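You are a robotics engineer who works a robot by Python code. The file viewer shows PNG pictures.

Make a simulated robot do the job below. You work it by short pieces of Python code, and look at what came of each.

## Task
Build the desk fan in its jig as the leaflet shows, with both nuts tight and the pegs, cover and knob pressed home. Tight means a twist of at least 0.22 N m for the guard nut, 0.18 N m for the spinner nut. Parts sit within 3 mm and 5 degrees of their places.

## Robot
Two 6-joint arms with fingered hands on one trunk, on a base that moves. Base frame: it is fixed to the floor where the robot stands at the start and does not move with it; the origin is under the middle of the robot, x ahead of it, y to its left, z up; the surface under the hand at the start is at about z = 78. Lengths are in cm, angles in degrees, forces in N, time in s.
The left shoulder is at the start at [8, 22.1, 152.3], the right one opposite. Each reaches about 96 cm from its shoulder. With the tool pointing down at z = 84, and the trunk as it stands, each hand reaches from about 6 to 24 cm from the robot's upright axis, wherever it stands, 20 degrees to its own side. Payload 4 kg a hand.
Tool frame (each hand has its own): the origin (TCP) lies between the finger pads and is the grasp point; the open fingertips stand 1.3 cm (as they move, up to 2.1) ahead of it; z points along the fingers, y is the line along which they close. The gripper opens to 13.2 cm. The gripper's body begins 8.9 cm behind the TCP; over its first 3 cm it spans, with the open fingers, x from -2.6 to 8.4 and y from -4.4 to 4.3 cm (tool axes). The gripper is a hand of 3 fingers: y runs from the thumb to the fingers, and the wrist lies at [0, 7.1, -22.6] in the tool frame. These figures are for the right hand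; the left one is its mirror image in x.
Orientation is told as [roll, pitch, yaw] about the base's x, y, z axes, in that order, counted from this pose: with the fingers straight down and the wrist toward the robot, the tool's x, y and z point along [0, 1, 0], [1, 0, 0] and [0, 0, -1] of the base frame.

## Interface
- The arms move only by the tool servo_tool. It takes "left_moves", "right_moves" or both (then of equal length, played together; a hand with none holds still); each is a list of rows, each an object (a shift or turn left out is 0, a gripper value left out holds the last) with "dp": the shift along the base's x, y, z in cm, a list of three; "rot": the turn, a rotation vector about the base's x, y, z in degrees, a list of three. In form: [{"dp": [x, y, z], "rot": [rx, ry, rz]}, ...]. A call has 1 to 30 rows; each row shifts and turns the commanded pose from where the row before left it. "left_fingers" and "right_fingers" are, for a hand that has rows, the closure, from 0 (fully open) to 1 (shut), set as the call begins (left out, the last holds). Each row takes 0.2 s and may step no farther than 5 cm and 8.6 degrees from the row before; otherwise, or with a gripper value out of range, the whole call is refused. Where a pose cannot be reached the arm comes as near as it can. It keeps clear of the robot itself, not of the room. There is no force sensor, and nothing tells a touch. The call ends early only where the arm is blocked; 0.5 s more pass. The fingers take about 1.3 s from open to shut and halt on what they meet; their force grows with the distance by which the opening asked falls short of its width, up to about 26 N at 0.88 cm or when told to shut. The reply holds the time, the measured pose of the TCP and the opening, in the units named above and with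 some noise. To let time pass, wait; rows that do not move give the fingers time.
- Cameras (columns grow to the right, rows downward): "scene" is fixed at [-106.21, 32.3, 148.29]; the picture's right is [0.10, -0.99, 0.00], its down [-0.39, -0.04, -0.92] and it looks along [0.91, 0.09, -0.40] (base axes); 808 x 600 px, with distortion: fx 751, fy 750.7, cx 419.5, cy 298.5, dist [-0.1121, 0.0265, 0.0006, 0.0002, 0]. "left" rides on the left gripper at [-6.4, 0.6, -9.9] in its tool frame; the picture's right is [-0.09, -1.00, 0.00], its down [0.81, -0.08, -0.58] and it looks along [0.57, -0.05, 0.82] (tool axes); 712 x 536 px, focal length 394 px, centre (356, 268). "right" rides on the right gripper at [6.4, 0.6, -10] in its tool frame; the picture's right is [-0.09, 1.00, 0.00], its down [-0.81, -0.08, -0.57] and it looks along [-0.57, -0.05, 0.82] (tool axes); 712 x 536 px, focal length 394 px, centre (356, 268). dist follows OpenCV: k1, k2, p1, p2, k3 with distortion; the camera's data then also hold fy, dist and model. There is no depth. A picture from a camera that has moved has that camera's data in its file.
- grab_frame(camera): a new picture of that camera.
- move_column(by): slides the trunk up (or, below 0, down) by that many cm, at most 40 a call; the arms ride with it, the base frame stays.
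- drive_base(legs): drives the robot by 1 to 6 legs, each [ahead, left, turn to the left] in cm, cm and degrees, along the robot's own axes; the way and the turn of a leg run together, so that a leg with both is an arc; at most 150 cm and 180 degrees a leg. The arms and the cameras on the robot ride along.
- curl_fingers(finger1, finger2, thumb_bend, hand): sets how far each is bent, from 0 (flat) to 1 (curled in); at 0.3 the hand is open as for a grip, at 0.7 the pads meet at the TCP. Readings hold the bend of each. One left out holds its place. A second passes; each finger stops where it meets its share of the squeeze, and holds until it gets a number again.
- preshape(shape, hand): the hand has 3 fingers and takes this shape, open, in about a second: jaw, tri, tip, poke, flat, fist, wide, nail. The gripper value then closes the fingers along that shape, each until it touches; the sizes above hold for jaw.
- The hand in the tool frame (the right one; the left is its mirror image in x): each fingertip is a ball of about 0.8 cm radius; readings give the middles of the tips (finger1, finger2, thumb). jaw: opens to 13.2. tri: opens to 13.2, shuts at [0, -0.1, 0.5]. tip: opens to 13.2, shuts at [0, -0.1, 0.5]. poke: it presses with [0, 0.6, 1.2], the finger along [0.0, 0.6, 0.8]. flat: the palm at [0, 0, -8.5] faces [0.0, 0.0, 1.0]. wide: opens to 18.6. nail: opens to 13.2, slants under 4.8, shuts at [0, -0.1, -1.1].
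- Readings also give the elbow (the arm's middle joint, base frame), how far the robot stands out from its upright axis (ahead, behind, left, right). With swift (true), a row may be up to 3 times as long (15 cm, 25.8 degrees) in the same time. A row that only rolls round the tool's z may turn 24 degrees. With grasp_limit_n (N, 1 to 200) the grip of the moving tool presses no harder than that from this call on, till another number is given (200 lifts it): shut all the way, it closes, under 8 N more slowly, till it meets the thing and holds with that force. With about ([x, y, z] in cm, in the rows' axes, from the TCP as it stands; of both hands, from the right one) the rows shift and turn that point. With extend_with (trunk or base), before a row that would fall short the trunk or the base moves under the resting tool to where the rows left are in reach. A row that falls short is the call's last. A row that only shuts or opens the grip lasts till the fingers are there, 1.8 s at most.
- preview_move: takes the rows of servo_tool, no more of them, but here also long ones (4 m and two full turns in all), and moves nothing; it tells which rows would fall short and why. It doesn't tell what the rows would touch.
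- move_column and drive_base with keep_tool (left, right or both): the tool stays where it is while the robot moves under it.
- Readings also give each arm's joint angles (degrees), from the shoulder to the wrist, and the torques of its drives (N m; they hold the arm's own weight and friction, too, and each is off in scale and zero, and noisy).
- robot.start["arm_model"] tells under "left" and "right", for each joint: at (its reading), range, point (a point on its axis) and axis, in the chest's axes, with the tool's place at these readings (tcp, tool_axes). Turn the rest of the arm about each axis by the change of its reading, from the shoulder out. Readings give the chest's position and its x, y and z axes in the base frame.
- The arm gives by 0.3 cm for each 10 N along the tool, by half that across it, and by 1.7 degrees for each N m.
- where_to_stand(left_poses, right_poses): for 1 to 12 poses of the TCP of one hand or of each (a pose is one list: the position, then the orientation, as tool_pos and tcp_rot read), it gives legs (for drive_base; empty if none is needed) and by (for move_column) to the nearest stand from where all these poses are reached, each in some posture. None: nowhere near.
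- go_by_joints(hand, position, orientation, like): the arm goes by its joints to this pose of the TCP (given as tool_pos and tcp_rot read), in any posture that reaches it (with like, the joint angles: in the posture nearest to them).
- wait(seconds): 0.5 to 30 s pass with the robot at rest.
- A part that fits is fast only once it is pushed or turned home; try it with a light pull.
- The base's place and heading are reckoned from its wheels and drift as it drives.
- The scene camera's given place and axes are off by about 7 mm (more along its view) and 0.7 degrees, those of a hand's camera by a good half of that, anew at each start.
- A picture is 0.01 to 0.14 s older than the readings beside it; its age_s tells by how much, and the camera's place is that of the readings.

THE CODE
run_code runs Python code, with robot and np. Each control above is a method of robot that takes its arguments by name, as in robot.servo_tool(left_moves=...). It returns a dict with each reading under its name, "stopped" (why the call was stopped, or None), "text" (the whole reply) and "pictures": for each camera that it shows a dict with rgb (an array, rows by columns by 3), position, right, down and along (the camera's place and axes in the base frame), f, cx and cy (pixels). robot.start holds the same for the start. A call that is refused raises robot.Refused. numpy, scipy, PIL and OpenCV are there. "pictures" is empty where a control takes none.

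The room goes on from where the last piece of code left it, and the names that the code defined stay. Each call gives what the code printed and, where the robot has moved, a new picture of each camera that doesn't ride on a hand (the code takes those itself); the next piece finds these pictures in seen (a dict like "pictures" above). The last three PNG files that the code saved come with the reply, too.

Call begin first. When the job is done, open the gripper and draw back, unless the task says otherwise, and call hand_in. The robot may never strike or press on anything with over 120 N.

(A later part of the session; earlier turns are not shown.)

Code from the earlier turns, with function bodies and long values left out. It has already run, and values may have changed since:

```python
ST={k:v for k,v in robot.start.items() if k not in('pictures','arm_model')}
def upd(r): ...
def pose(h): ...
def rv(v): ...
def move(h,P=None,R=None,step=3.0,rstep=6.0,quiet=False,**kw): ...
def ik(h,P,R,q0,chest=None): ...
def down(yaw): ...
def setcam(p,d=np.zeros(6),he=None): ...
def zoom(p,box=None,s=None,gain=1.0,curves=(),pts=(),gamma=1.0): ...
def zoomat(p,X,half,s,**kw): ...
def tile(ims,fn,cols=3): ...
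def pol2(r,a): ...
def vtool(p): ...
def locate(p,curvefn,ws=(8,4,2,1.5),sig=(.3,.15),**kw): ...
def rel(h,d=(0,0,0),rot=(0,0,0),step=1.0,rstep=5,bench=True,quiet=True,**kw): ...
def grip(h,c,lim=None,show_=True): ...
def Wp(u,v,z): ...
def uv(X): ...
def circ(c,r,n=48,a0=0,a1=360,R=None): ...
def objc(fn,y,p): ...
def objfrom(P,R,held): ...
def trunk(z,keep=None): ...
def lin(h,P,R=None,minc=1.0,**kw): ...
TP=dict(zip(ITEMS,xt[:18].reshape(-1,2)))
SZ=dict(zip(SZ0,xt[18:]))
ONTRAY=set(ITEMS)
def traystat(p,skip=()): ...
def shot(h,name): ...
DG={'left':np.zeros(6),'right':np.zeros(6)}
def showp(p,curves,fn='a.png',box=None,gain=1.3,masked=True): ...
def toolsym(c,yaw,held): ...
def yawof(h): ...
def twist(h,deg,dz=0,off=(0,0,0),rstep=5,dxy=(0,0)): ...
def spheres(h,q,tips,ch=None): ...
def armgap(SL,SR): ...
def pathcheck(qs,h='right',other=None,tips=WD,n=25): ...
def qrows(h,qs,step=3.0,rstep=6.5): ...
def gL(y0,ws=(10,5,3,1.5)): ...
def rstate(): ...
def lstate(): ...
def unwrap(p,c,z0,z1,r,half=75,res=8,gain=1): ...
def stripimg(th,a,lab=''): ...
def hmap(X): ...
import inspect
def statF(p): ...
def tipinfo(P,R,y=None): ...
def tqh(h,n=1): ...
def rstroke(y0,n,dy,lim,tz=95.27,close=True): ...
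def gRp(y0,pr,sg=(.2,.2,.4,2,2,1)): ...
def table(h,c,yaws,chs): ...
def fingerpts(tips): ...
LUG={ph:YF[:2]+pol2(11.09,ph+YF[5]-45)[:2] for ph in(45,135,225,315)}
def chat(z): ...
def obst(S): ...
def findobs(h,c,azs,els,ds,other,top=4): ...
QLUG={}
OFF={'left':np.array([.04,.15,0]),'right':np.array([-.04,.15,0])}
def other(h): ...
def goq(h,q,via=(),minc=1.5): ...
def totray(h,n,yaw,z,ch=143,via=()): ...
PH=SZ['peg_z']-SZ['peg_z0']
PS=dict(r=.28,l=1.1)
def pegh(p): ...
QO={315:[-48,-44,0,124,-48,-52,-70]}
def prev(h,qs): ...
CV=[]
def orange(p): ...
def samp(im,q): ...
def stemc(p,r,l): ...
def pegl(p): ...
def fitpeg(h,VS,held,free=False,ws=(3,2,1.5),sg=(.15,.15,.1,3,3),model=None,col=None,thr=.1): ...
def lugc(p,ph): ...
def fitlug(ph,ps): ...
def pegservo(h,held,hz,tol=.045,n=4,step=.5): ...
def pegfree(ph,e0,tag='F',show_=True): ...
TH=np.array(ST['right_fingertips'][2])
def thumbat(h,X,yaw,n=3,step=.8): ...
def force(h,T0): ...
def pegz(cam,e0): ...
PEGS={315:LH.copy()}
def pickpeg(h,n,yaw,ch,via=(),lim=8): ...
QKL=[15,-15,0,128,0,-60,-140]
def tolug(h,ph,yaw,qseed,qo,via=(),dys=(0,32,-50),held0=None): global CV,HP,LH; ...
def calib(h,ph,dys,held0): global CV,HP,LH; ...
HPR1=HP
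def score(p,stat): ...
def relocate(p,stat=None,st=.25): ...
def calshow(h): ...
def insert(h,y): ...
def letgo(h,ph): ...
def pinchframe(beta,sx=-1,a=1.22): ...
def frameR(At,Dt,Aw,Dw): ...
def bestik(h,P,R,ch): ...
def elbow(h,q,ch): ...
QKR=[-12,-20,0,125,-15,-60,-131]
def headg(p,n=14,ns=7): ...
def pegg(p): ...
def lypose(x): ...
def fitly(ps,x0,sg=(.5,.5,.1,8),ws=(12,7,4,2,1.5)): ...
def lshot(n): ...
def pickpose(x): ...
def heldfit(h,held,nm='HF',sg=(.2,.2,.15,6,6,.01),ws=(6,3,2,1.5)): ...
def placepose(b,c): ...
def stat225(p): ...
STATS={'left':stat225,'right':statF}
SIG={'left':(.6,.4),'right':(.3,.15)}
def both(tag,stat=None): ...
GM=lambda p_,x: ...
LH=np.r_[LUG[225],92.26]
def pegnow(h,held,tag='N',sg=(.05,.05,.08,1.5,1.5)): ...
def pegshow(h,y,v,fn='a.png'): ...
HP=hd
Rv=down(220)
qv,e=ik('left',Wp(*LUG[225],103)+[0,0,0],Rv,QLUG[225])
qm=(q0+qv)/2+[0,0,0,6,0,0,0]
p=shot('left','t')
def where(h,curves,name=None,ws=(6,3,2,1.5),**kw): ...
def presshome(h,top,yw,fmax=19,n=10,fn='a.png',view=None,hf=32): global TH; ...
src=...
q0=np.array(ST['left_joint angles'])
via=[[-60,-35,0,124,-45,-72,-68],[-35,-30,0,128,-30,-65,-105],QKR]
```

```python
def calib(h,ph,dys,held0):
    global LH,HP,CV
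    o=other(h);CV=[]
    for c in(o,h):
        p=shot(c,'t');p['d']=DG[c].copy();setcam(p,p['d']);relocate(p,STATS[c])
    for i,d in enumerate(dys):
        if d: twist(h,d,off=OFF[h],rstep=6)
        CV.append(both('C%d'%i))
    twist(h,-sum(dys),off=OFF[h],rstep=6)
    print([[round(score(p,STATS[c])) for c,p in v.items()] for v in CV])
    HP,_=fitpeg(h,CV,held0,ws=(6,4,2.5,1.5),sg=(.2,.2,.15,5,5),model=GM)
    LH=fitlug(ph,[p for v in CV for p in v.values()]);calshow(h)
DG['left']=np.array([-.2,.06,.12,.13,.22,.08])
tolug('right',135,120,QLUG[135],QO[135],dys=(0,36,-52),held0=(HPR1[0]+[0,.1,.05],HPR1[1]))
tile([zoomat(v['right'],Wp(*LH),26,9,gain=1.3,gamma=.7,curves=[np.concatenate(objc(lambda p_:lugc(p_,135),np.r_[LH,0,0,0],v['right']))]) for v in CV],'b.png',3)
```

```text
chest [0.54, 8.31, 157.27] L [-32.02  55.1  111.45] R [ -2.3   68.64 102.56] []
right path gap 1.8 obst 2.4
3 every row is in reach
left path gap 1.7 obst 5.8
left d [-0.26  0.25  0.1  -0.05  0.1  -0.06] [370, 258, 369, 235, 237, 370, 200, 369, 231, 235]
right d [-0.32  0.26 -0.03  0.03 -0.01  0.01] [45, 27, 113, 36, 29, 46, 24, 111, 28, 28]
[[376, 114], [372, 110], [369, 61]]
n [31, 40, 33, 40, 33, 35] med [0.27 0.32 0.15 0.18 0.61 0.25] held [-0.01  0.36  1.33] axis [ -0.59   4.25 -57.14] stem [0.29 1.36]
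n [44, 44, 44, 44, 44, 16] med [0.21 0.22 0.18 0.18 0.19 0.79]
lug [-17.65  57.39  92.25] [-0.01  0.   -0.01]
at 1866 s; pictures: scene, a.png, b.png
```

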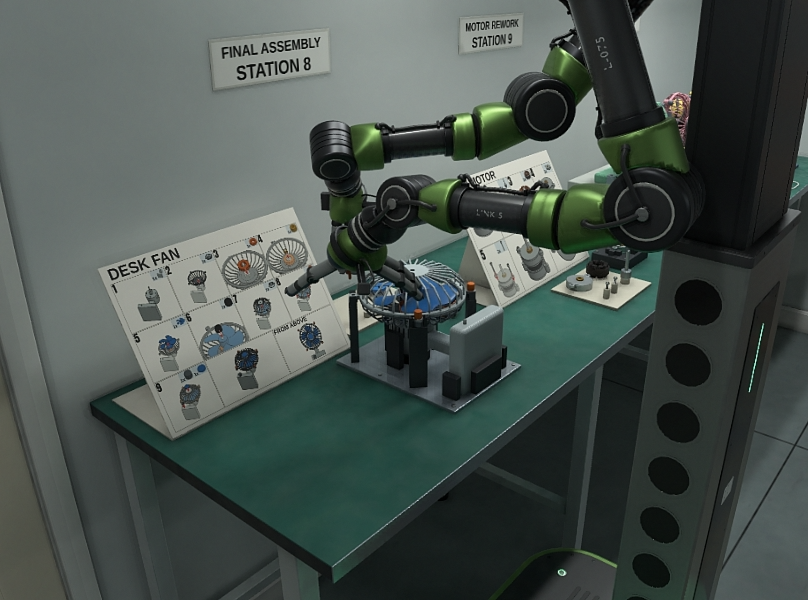

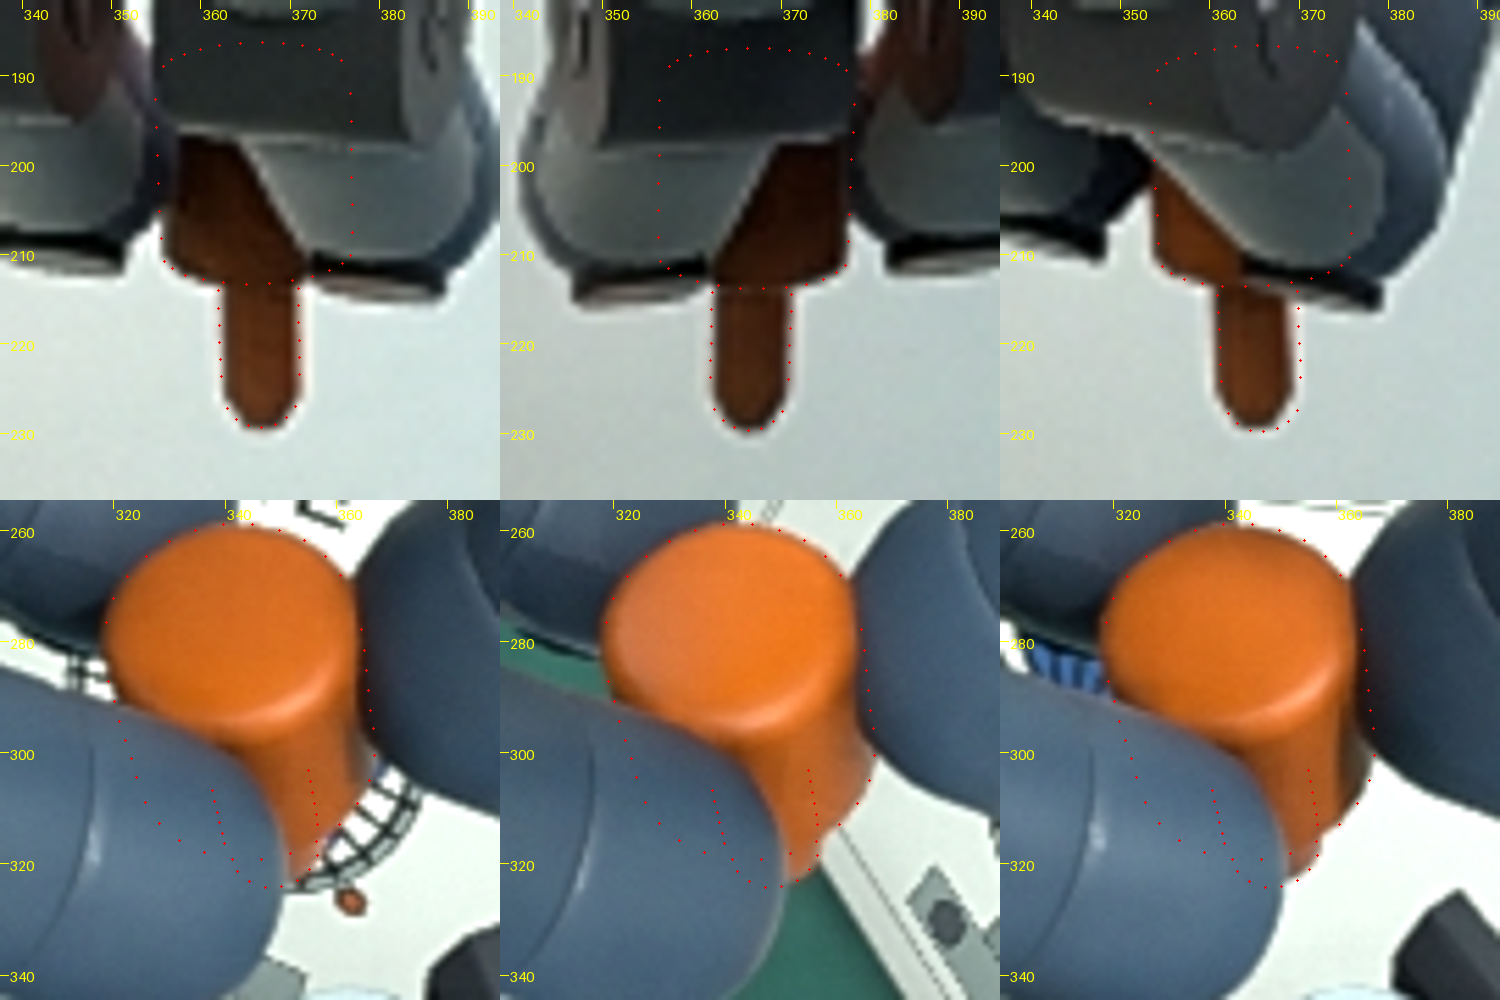

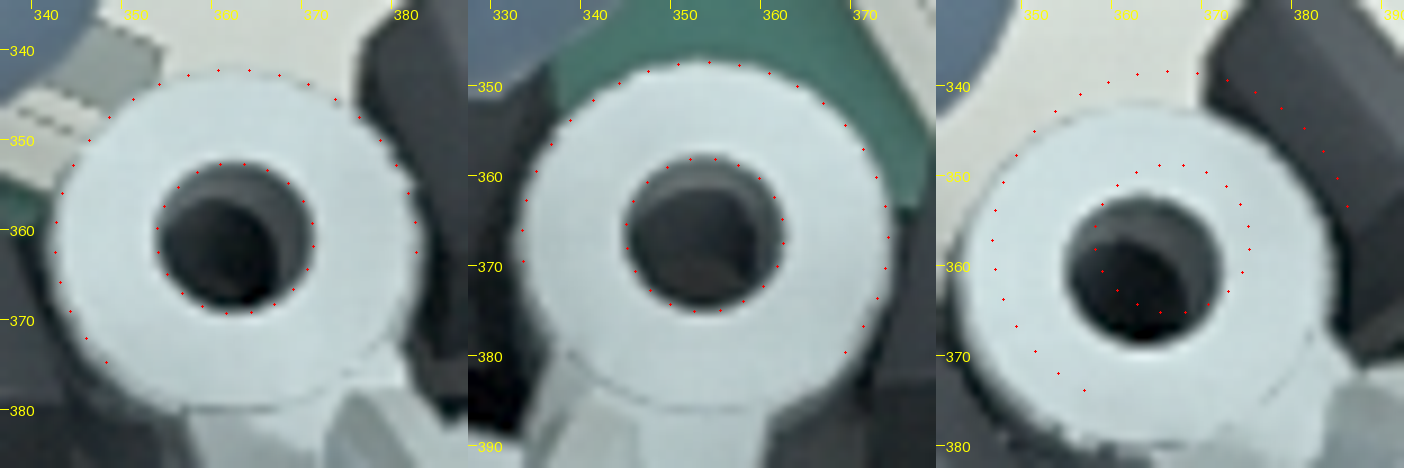

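```python
p=CV[2]['right'];p['d']=CV[0]['right']['d'].copy();setcam(p,p['d']);relocate(p,st=.15)
HP,_=fitpeg('right',CV,HP,ws=(3,2,1.5),sg=(.2,.2,.15,5,5),model=GM)
LH=fitlug(135,[p for v in CV for p in v.values()])+pol2(.045,220)
DG['right']=CV[0]['right']['d'].copy()
y,v,hd=pegservo('right',HP,1.2,n=2,step=.8)
y,v,hd=pegservo('right',HP,.3)
pegshow('right',y,v)
```

```text
right d [-0.18  0.31 -0.03  0.05 -0.03  0.05] [120, 120, 44, 29, 119, 46, 36, 120, 39, 48]
n [31, 40, 33, 40, 33, 35] med [0.25 0.32 0.19 0.22 0.21 0.24] held [-0.01  0.37  1.34] axis [ -0.8    4.22 -57.14] stem [0.29 1.36]
n [44, 44, 44, 44, 44, 43] med [0.22 0.24 0.18 0.16 0.19 0.14]
lug [-17.65  57.39  92.25] [-0.01  0.   -0.01]
n [34, 36] med [0.2 0.2] held [0.01 0.37 1.33] axis [ -1.49   4.21 -57.13] stem [0.29 1.36]
  tip off [-0.54  0.15  3.29] lean [-4.57 -0.44] e 4.65 TCP [-17.71  57.7   98.27] [[1.17, 1.1, 0.45], [-1.19, 1.22, 0.46], [-0.04, -0.83, 0.41]] scores [384, 101]
n [33, 36] med [0.23 0.39] held [-0.01  0.37  1.33] axis [ -1.16   4.19 -57.13] stem [0.29 1.36]
  tip off [0.09 0.02 1.22] lean [ 0.15 -0.5 ] e 2.58 TCP [-16.82  57.56  96.06] [[1.17, 1.1, 0.45], [-1.19, 1.22, 0.46], [-0.04, -0.83, 0.41]] scores [379, 89]
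n [33, 42] med [0.2  0.29] held [-0.02  0.34  1.32] axis [ -0.79   2.32 -57.25] stem [0.29 1.36]
  tip off [0.07 0.03 1.22] lean [1.96 0.1 ] e 2.58 TCP [-16.82  57.56  96.06] [[1.17, 1.1, 0.45], [-1.18, 1.06, 0.42], [-0.01, -1.01, 0.43]] scores [376, 88]
n [32, 40] med [0.24 0.31] held [-0.02  0.34  1.35] axis [ -0.62   3.93 -57.16] stem [0.29 1.36]
  tip off [ 0.01 -0.01  0.24] lean [-1.04 -0.82] e 1.6 TCP [-17.02  57.43  95.24] [[1.22, 1.1, 0.41], [-1.29, 1.17, 0.49], [-0.01, -1.01, 0.43]] scores [381, 84]
n [33, 36] med [0.14 0.31] held [-0.01  0.34  1.33] axis [ -0.77   3.93 -57.16] stem [0.29 1.36]
  tip off [0.02 0.01 0.27] lean [-0.57  0.11] e 1.63 TCP [-17.    57.49  95.26] [[1.22, 1.1, 0.41], [-1.29, 1.17, 0.49], [-0.01, -1.01, 0.43]] scores [374, 82]
at 1874 s; pictures: scene, a.png
```

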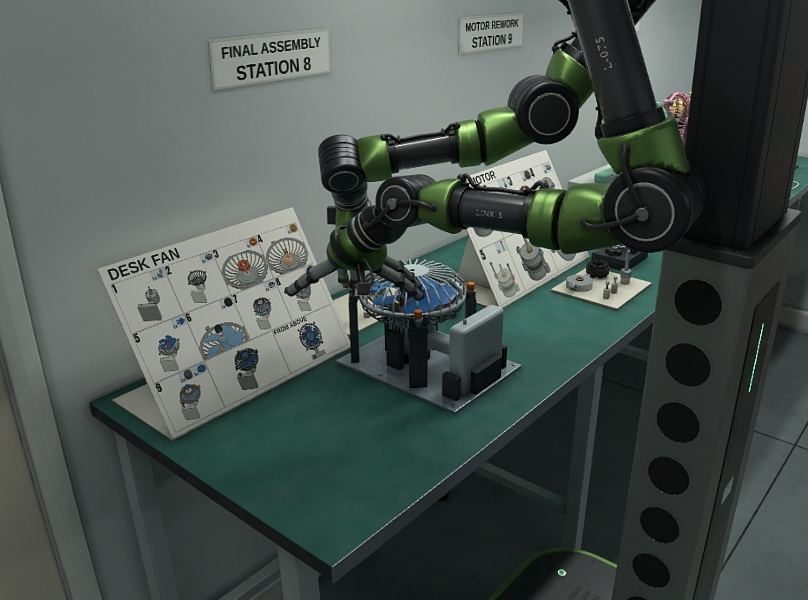

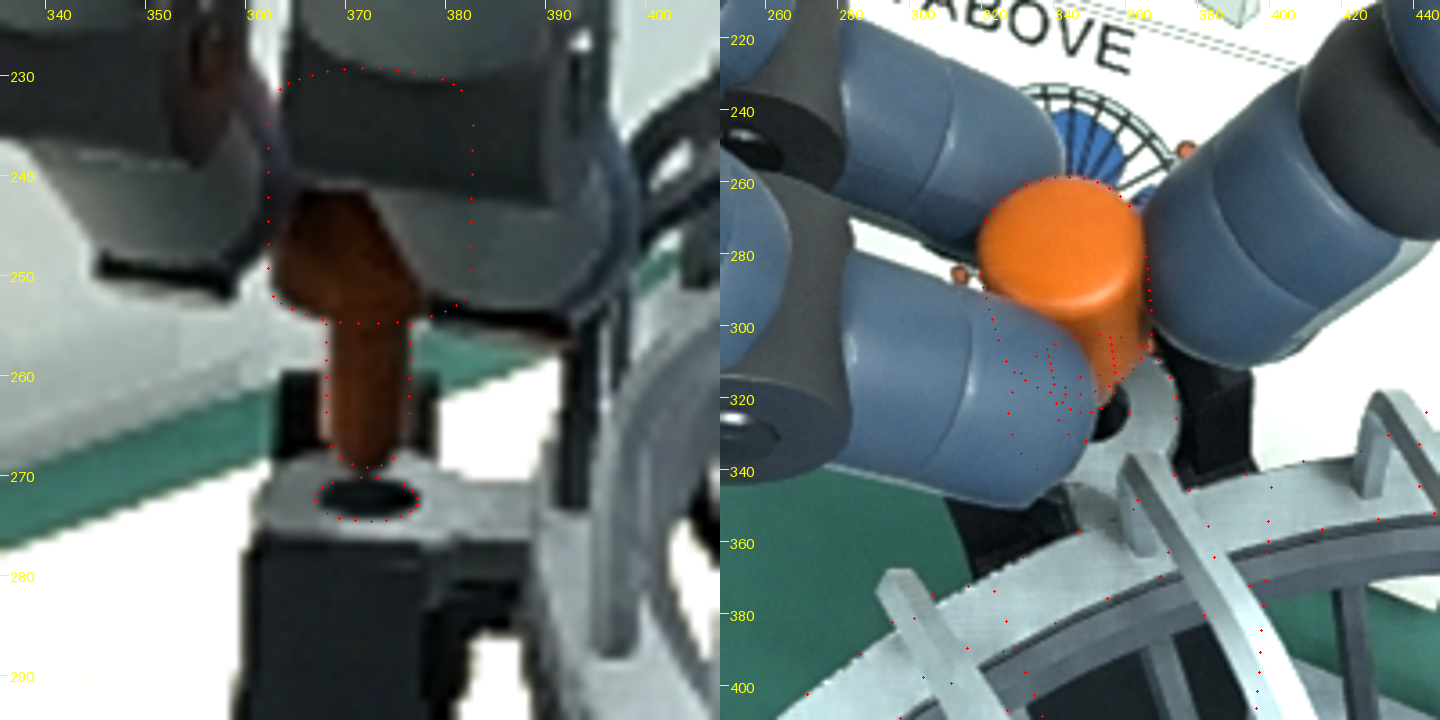

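```python
def insert(h,y,hd0,steps=(-.2,-.5,-.8)):
    ims=[];o=other(h);ok=True
    for tz in steps:
        a=rv(y[3:])[:,2];e=y[:3]-a*PS['l']-LH;g=1 if e[2]>0 else .5
        eh=y[:3]+a*.9-LH if e[2]<-.15 else e
        rel(h,(-eh[0]*g,-eh[1]*g,tz-e[2]),step=.1)
        y,v,hd=pegnow(h,hd0,sg=(.12,.12,.15,4,4))
        ims+=[zoomat(v[o],Wp(*LH)+[0,0,1],36,6.5,gain=1.6,curves=[np.concatenate(objc(pegg,y,v[o]))]),zoom(v[h],(280,220,420,360),3.35,gain=1.5,curves=[np.concatenate(objc(pegg,y,v[h]))])]
        T=np.array(ST[h+'_fingertips']);dist=T[:2,1].mean()-T[2,1]
        if np.abs(hd[0]-hd0[0]).max()>.2 or dist<1.85 or hd[1][:,2]@hd0[1][:,2]<np.cos(np.radians(7)): print('STOP',dist);ok=False;break
    tile(ims[0::2]+ims[1::2],'a.png',len(ims)//2);return ok,y,v,hd
ok,y,v,hd2=insert('right',y,hd)
```

```text
n [26, 39] med [0.55 0.21] held [-0.04  0.36  1.29] axis [  0.53   3.19 -57.21] stem [0.29 1.36]
  tip off [-0.17 -0.16 -0.11] lean [ 0.6  -1.27] e 1.25 TCP [-17.02  57.46  94.79] [[1.22, 1.1, 0.41], [-1.26, 1.04, 0.38], [-0.01, -1.01, 0.43]] scores [371, 47]
n [28, 9] med [0.36 1.01] held [-0.09  0.32  1.22] axis [  1.75   5.15 -57.04] stem [0.29 1.36]
  tip off [ 0.15  0.25 -0.47] lean [-0.46 -2.94] e 0.88 TCP [-16.93  57.58  94.34] [[1.19, 0.88, 0.31], [-1.23, 0.93, 0.5], [0.0, -0.84, 0.26]] scores [373, 70]
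STOP 1.745
at 1879 s; pictures: scene, a.png
```

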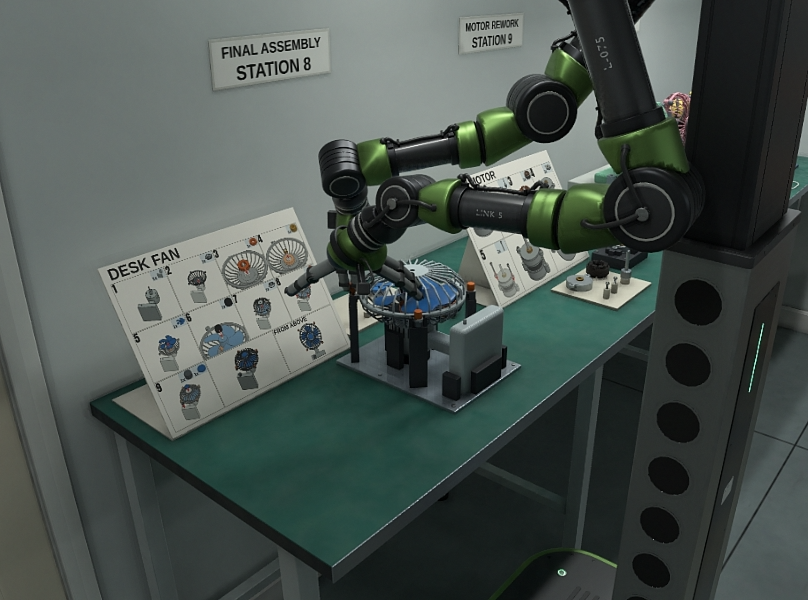

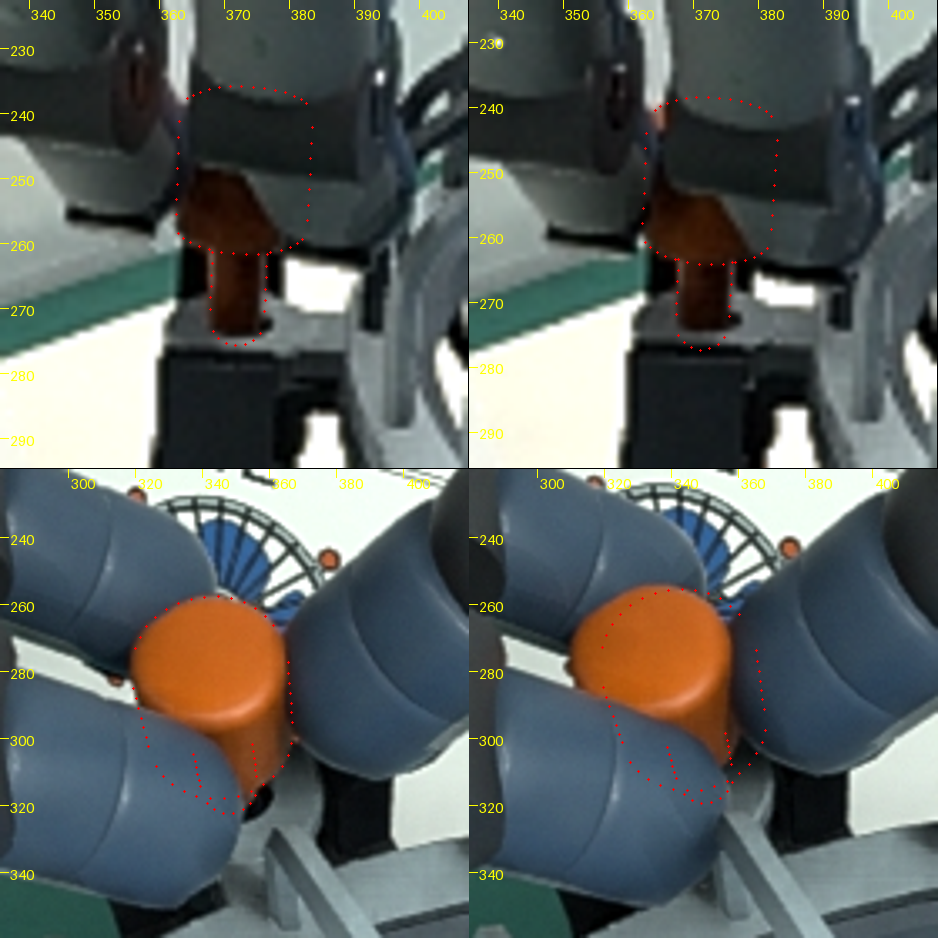

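```python
p=v['right'];p['d']=CV[0]['right']['d'].copy();setcam(p,p['d']);relocate(p,st=.15)
best=[]
for dy,tl in((.1,0),(.2,0),(.3,0),(.1,6),(.2,6)):
    h0=(hd[0]+[0,dy,-.08],rv([tl,0,0])@hd[1]);h1,_=fitpeg('right',[v],h0,ws=(5,3,2,1.5),sg=(.15,.15,.15,5,5),model=GM)
    y=objfrom(*vtool(v['right']),h1);a=rv(y[3:])[:,2];print('   tip',y[:3]-a*PS['l']-LH,'lean',a[:2]*57.3,'top',y[:3]+a*PH-LH);best.append((h1,y))
h1,y=best[1]
P,R=vtool(v['right']);print('nest',uv(P+R@np.array([0,.34,.45]))-LH)
pegshow('right',y,v)
```

```text
right d [-0.24  0.19 -0.11  0.04 -0.17 -0.19] [70, 70, 40, 46, 70, 29, 19, 70, 31, 41]
n [30, 38] med [0.32 0.36] held [-0.05  0.56  1.14] axis [ -1.08   4.66 -57.1 ] stem [0.29 1.36]
   tip [-0.    0.03 -0.38] lean [-1.45 -0.24] top [-0.07  0.02  2.35]
n [28, 37] med [0.37 0.35] held [-0.04  0.57  1.14] axis [ -1.69   4.03 -57.13] stem [0.29 1.36]
   tip [-0.01 -0.   -0.38] lean [-1.2   0.61] top [-0.07  0.03  2.35]
n [28, 37] med [0.3  0.33] held [-0.05  0.56  1.13] axis [ -0.99   5.12 -57.06] stem [0.29 1.36]
   tip [ 0.01  0.04 -0.38] lean [-1.81 -0.55] top [-0.08  0.01  2.35]
n [28, 37] med [0.32 0.26] held [-0.05  0.56  1.14] axis [ -1.08   4.87 -57.08] stem [0.29 1.36]
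   tip [ 0.    0.04 -0.38] lean [-1.63 -0.35] top [-0.08  0.02  2.35]
n [30, 37] med [0.36 0.29] held [-0.05  0.56  1.14] axis [ -1.01   4.85 -57.09] stem [0.29 1.36]
   tip [-0.    0.04 -0.38] lean [-1.58 -0.4 ] top [-0.08  0.02  2.35]
nest [0.21 0.11 1.65]
at 1879 s; pictures: a.png
```

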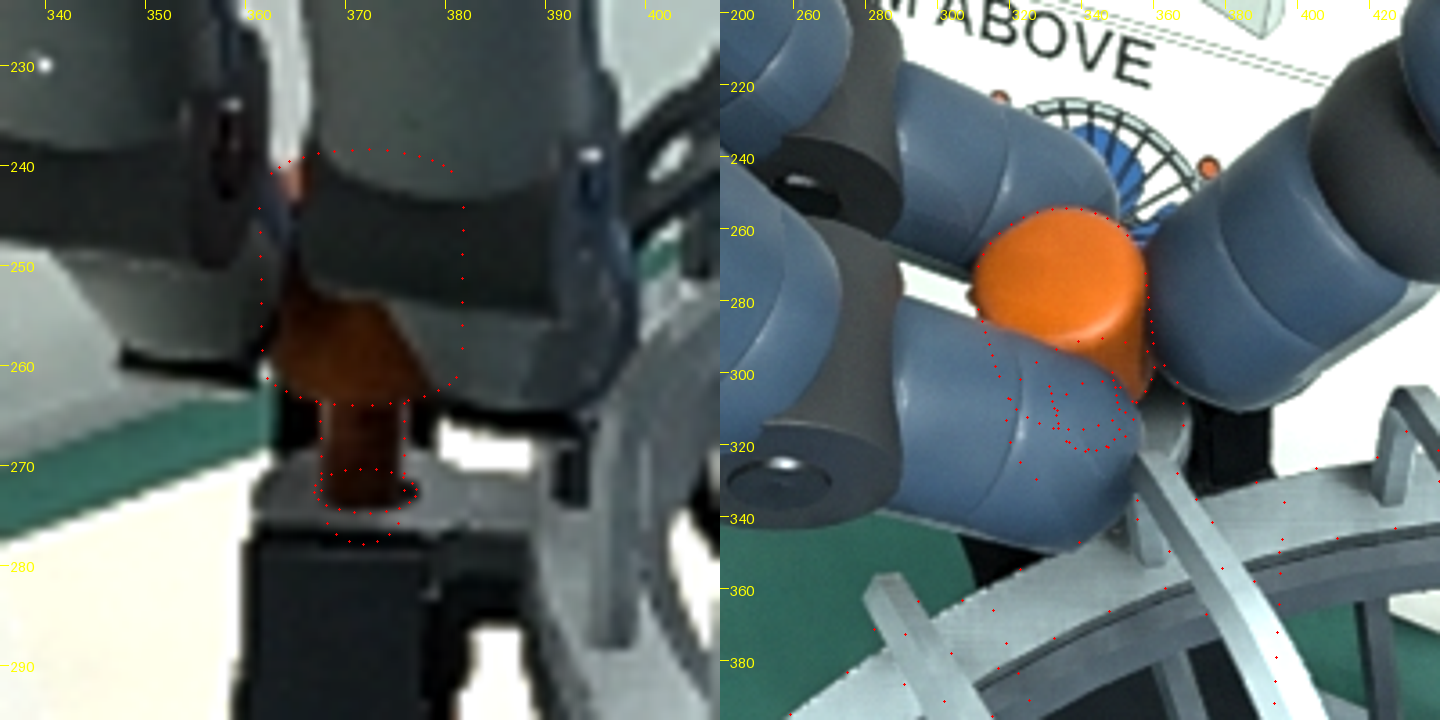

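```python
def look2(h,hd0,ims):
    o=other(h);v=both('N');h1,_=fitpeg(h,[v],hd0,ws=(5,3,2,1.5),sg=(.15,.15,.15,5,5),model=GM)
    y=objfrom(*vtool(v[h]),h1);a=rv(y[3:])[:,2];P,R=vtool(v[h]);T=np.array(ST[h+'_fingertips'])
    print('   tip',y[:3]-a*PS['l']-LH,'lean',a[:2]*57.3,'nest',uv(P+R@np.array([0,.34,.45]))-LH,'dist %.2f'%(T[:2,1].mean()-T[2,1]),[round(score(p,STATS[c])) for c,p in v.items()])
    ims+=[zoomat(v[o],Wp(*LH)+[0,0,1],36,6.5,gain=1.6,curves=[np.concatenate(objc(pegg,y,v[o]))]),zoom(v[h],(280,220,420,360),3.35,gain=1.5,curves=[np.concatenate(objc(pegg,y,v[h]))])]
    return y,v,h1
ims=[]
rel('right',(-.17,-.1,-.05),step=.07)
y,v,h1=look2('right',(h1[0]-[0,.1,0],h1[1]),ims)
rel('right',(0,0,-.3),step=.1)
y,v,h1=look2('right',h1,ims)
tile(ims[0::2]+ims[1::2],'a.png',2)
```

```text
n [26, 36] med [0.37 0.31] held [-0.01  0.58  1.04] axis [  0.32  11.72 -56.09] stem [0.29 1.36]
   tip [ 0.01 -0.02 -0.31] lean [-6.89 -4.92] nest [ 0.09 -0.02  1.61] dist 1.65 [362, 73]
n [28, 40] med [0.41 0.2 ] held [-0.04  0.56  0.82] axis [  3.8   15.03 -55.16] stem [0.29 1.36]
   tip [ 0.02  0.08 -0.3 ] lean [-8.01 -9.69] nest [ 0.07 -0.07  1.38] dist 1.93 [368, 75]
at 1883 s; pictures: scene, a.png
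```

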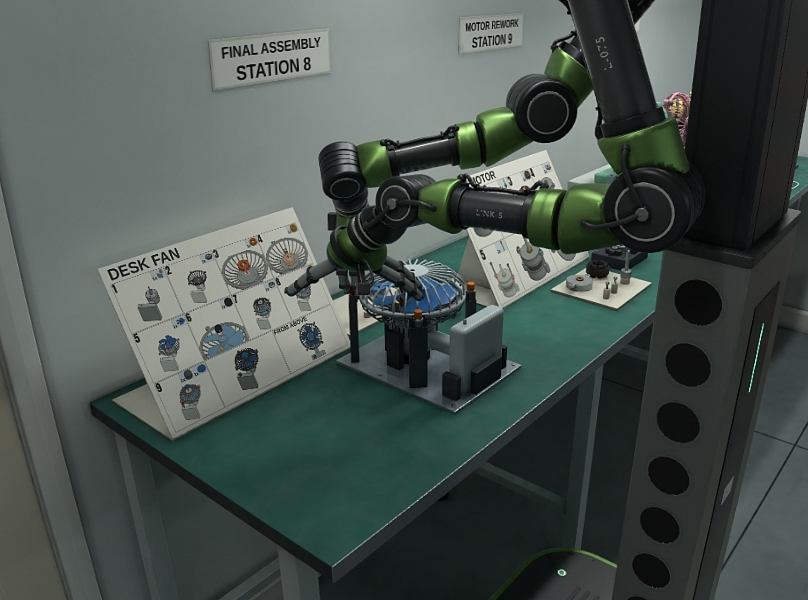

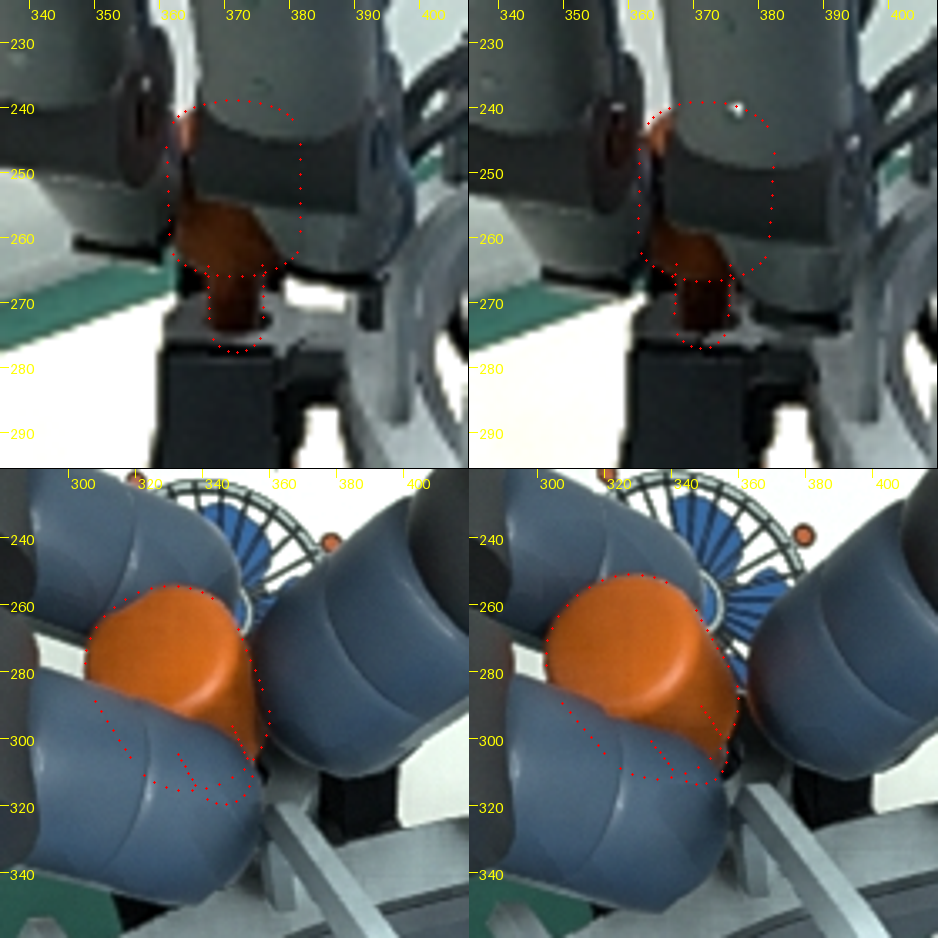

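```python
ims=[]
rel('right',pol2(.22,45)+[0,0,.08],step=.06)
y,v,h1=look2('right',(h1[0]+[0,.04,0],rv([-5,0,0])@h1[1] if (rv([-5,0,0])@h1[1])[1,2]<h1[1][1,2] else rv([5,0,0])@h1[1]),ims)
tile(ims[0::2]+ims[1::2],'a.png',2)
```

```text
n [30, 40] med [0.56 0.28] held [-0.05  0.61  0.8 ] axis [  3.13  14.48 -55.35] stem [0.29 1.36]
   tip [ 0.06  0.17 -0.25] lean [-7.86 -8.89] nest [0.15 0.06 1.41] dist 2.00 [365, 73]
at 1885 s; pictures: scene, a.png
```

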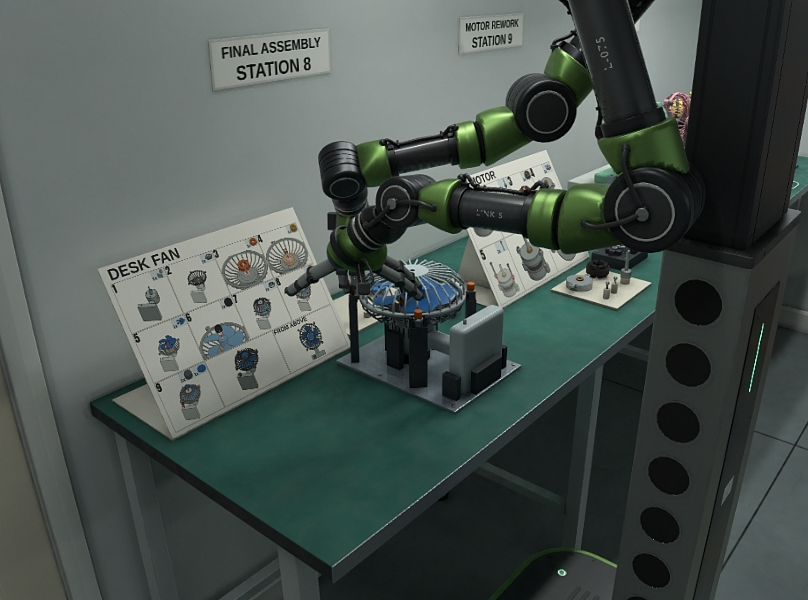

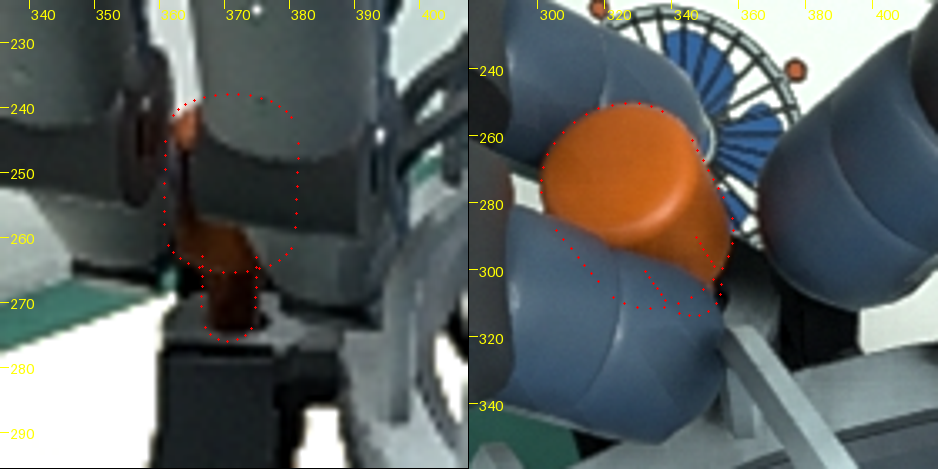

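```python
ims=[]
rel('right',pol2(.08,225)+[0,0,.2],step=.05)
y,v,h1=look2('right',h1,ims)
rel('right',pol2(.06,135)+[0,0,.4],step=.1)
y,v,h1=look2('right',h1,ims)
tile(ims[0::2]+ims[1::2],'a.png',2)
```

```text
n [32, 37] med [0.62 0.2 ] held [-0.    0.59  0.91] axis [ -0.15  11.52 -56.13] stem [0.29 1.36]
   tip [ 0.01  0.08 -0.26] lean [-6.92 -4.51] nest [0.09 0.1  1.54] dist 2.00 [363, 71]
n [34, 43] med [0.35 0.2 ] held [-0.02  0.54  1.14] axis [ -1.43   7.16 -56.83] stem [0.29 1.36]
   tip [-0.04  0.05 -0.09] lean [-3.79 -1.13] nest [0.09 0.12 1.94] dist 2.00 [368, 69]
at 1889 s; pictures: scene, a.png
```

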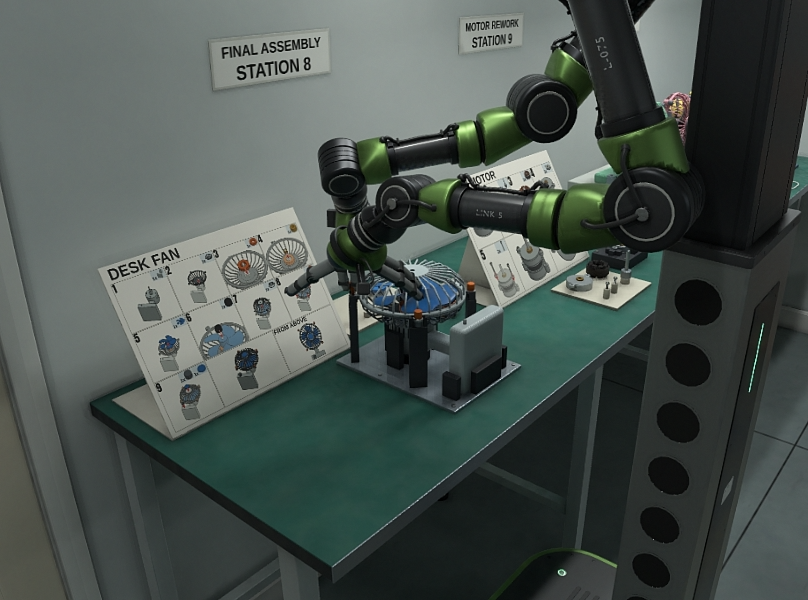

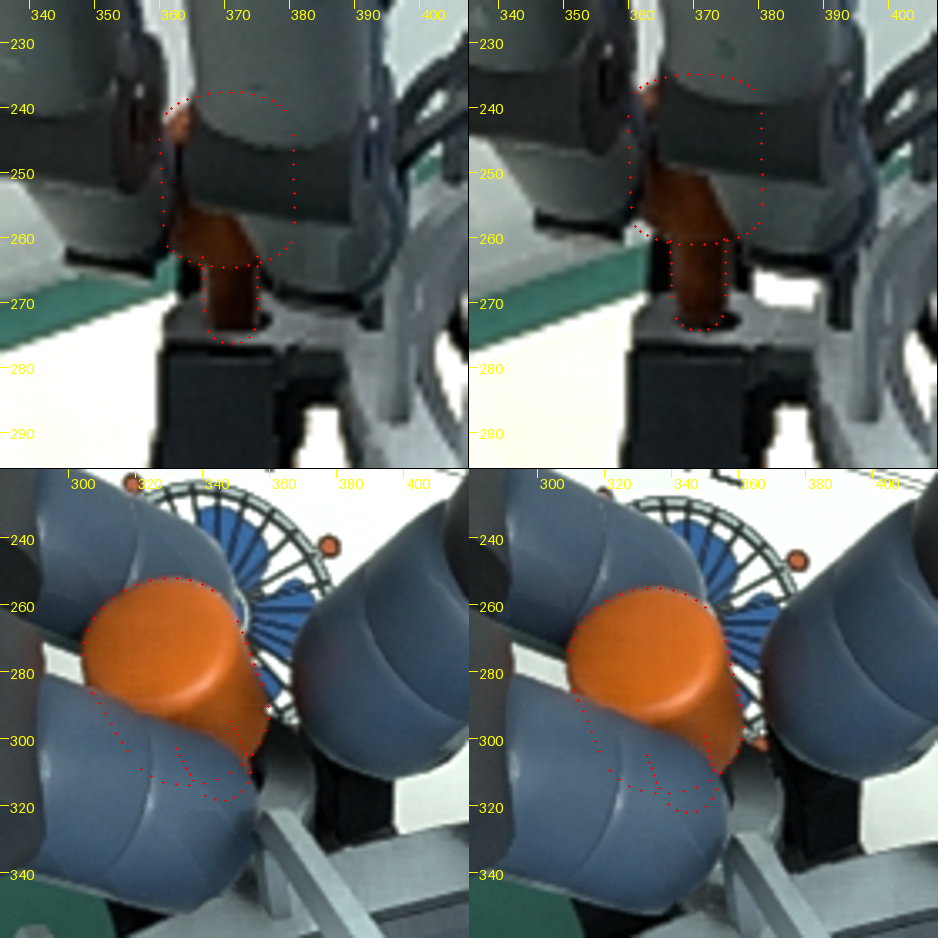

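```python
ims=[]
upd(robot.wait(seconds=4))
y,v,h1=look2('right',h1,ims)
print(ST['right_fingertips'],ST['right_bend'])
tile(ims,'a.png',2)
```

```text
n [35, 41] med [0.38 0.24] held [0.05 0.55 1.04] axis [ -1.56   7.37 -56.8 ] stem [0.29 1.36]
   tip [ 0.   -0.02 -0.  ] lean [-4.02 -1.09] nest [0.09 0.12 1.93] dist 2.00 [371, 68]
[[1.15, 0.9, 0.65], [-1.21, 0.97, 0.53], [0.12, -1.06, 0.31]] [0.69, 0.69, 0.69]
at 1894 s; pictures: scene, a.png
```

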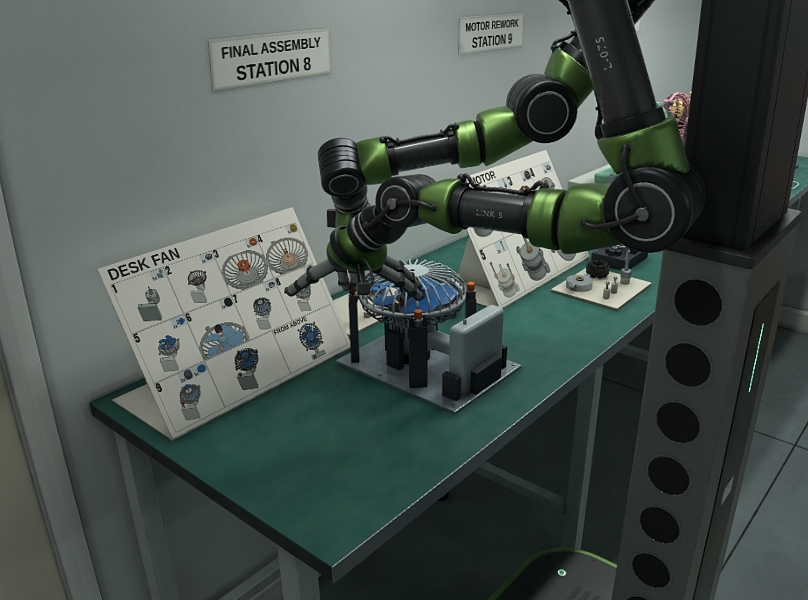

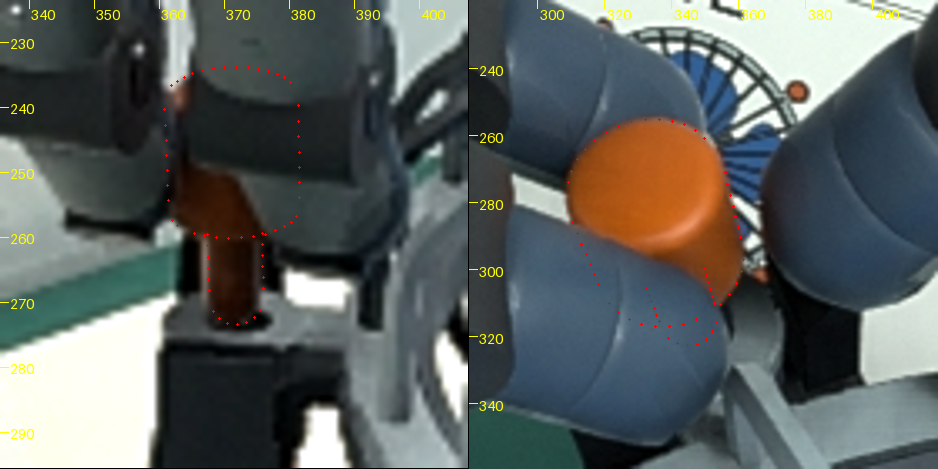

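```python
rel('right',pol2(.15,135)+[0,0,.7],step=.15);rel('right',pol2(.5,135)+[0,0,2.3],step=.4)
CV=[]
for i,d in enumerate((0,36)):
    if d: twist('right',d,off=(0,.5,0),rstep=4)
    v=both('C%d'%i);relocate(v['right'],st=.15);CV.append(v)
HW,_=fitpeg('right',CV,h1,ws=(5,3,2,1.5),sg=(.2,.2,.15,5,5),model=GM);HP=HW;calshow('right')
print(yawof('right'),ST['right_fingertips'])
```

```text
right d [-0.13  0.37 -0.11 -0.17 -0.01 -0.09] [100, 100, 100, 100, 100, 31, 25, 100, 17, 44]
right d [-0.16  0.19 -0.21 -0.02  0.02  0.01] [97, 96, 97, 98, 97, 97, 99, 97, 34, 97]
n [34, 40, 43, 42] med [0.28 0.21 0.12 0.16] held [0.04 0.54 1.05] axis [ -0.58   6.74 -56.9 ] stem [0.29 1.36]
155.6457361631783 [[1.15, 0.9, 0.65], [-1.21, 0.97, 0.53], [0.12, -1.06, 0.31]]
at 1902 s; pictures: scene, a.png
```

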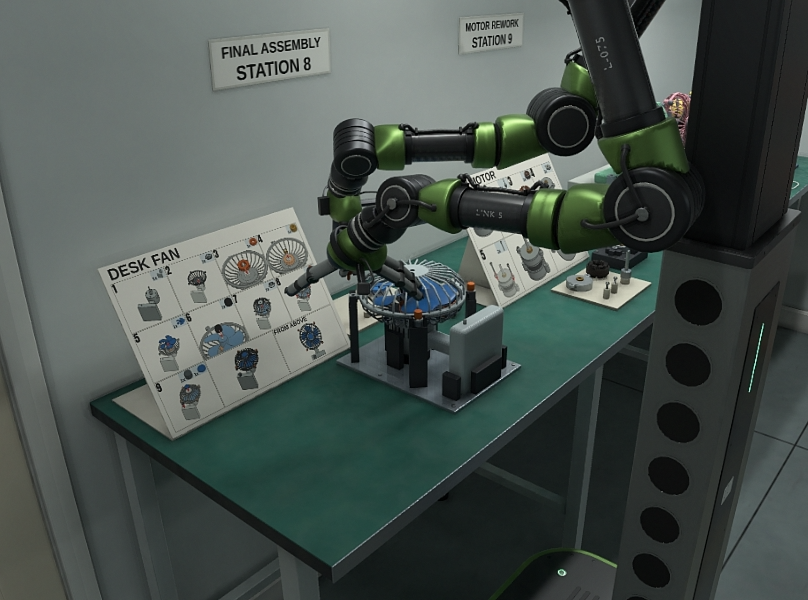

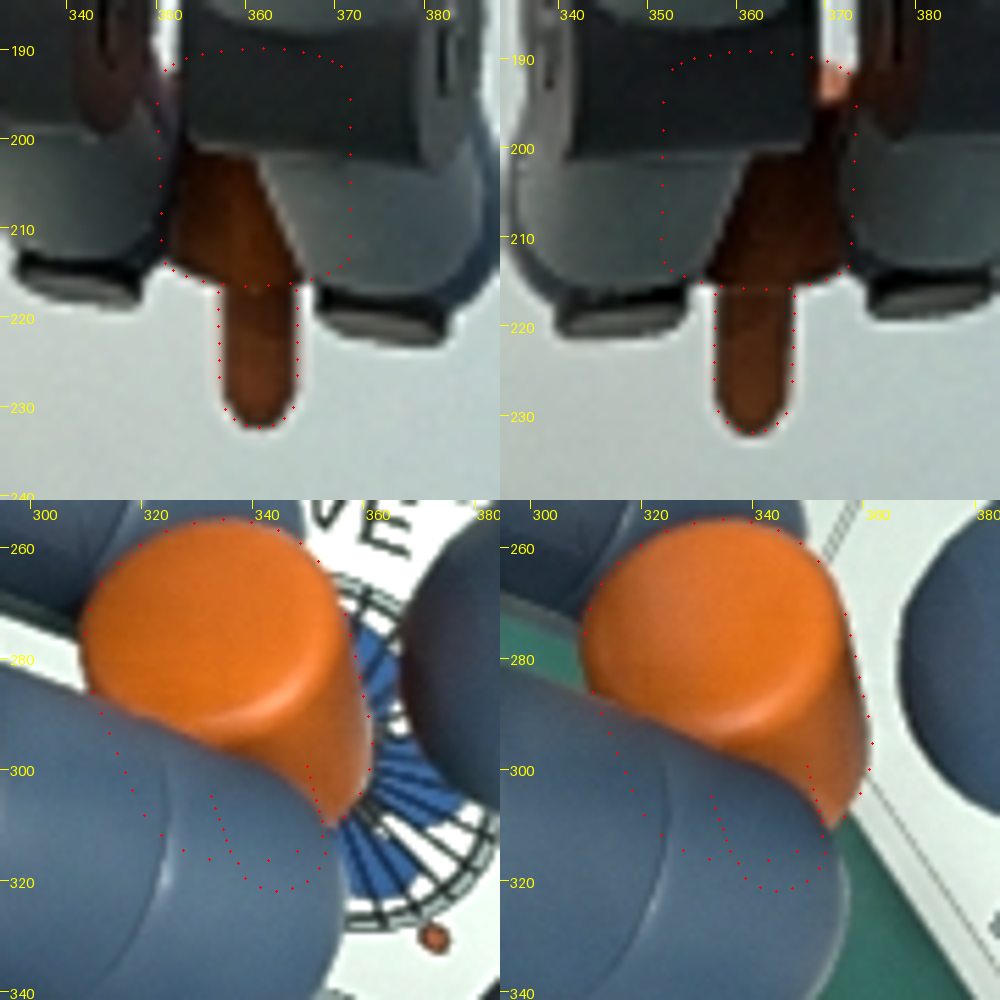

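```python
Pn,Rn=toolsym((*TP['peg2'],97.5),160,HW)
Pm,Rm=toolsym((-11,65,98),158,HW)
lin('right',Pm,Rm,step=1.2,rstep=3);lin('right',Pn,Rn,step=1.2,rstep=3)
goq('left',QKL)
trunk(152)
Pn,Rn=toolsym((*TP['peg2'],SZ['peg_z0']+1.36+1.8),160,HW);move('right',Pn,Rn,step=1.2)
def holdstat(p): return traystat(p)+[circ([*TP[n],SZ['peg_z0']],r,16) for n in('peg1','peg2','peg3','peg4') if n not in ONTRAY for r in(.35,)]
p=shot('right','t');p['d']=DG['right'].copy()*.6;setcam(p,p['d']);relocate(p,holdstat,st=.2)
hd,_=fitpeg('right',[{'right':p}],HW,ws=(3,2,1.5),sg=(.03,.03,.03,.7,.7),model=GM)
y=objfrom(*vtool(p),HW);print(y[:3]-[*TP['peg2'],SZ['peg_z0']],rv(y[3:])[:2,2]*57.3)
showp(p,holdstat(p)+objc(pegg,y,p),'a.png',box=(200,150,560,480),masked=False)
```

```text
left path gap 21.7 obst 5.8
chest [0.5, 8.34, 152.2] L [-31.85  55.06 106.04] R [-1.77 69.32 93.24] []
right [36.99, 58.68, 84.08] [-0.7, -6.6, -143.8] open 0.22 q [-22.2, 31.5, 0.0, 39.4, -29.5, -48.4, -121.6] t 1911.6
right d [ 0.15  0.19 -0.17 -0.09  0.01 -0.01] [71, 71, 23, 71, 16, 71, 71, 26, 71, 71]
n [41] med [0.21] held [0.02 0.55 1.07] axis [ -0.27   5.04 -57.08] stem [0.29 1.36]
[-0.21  0.13  2.96] [ 0.01 -0.25]
at 1912 s; pictures: scene, a.png
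```

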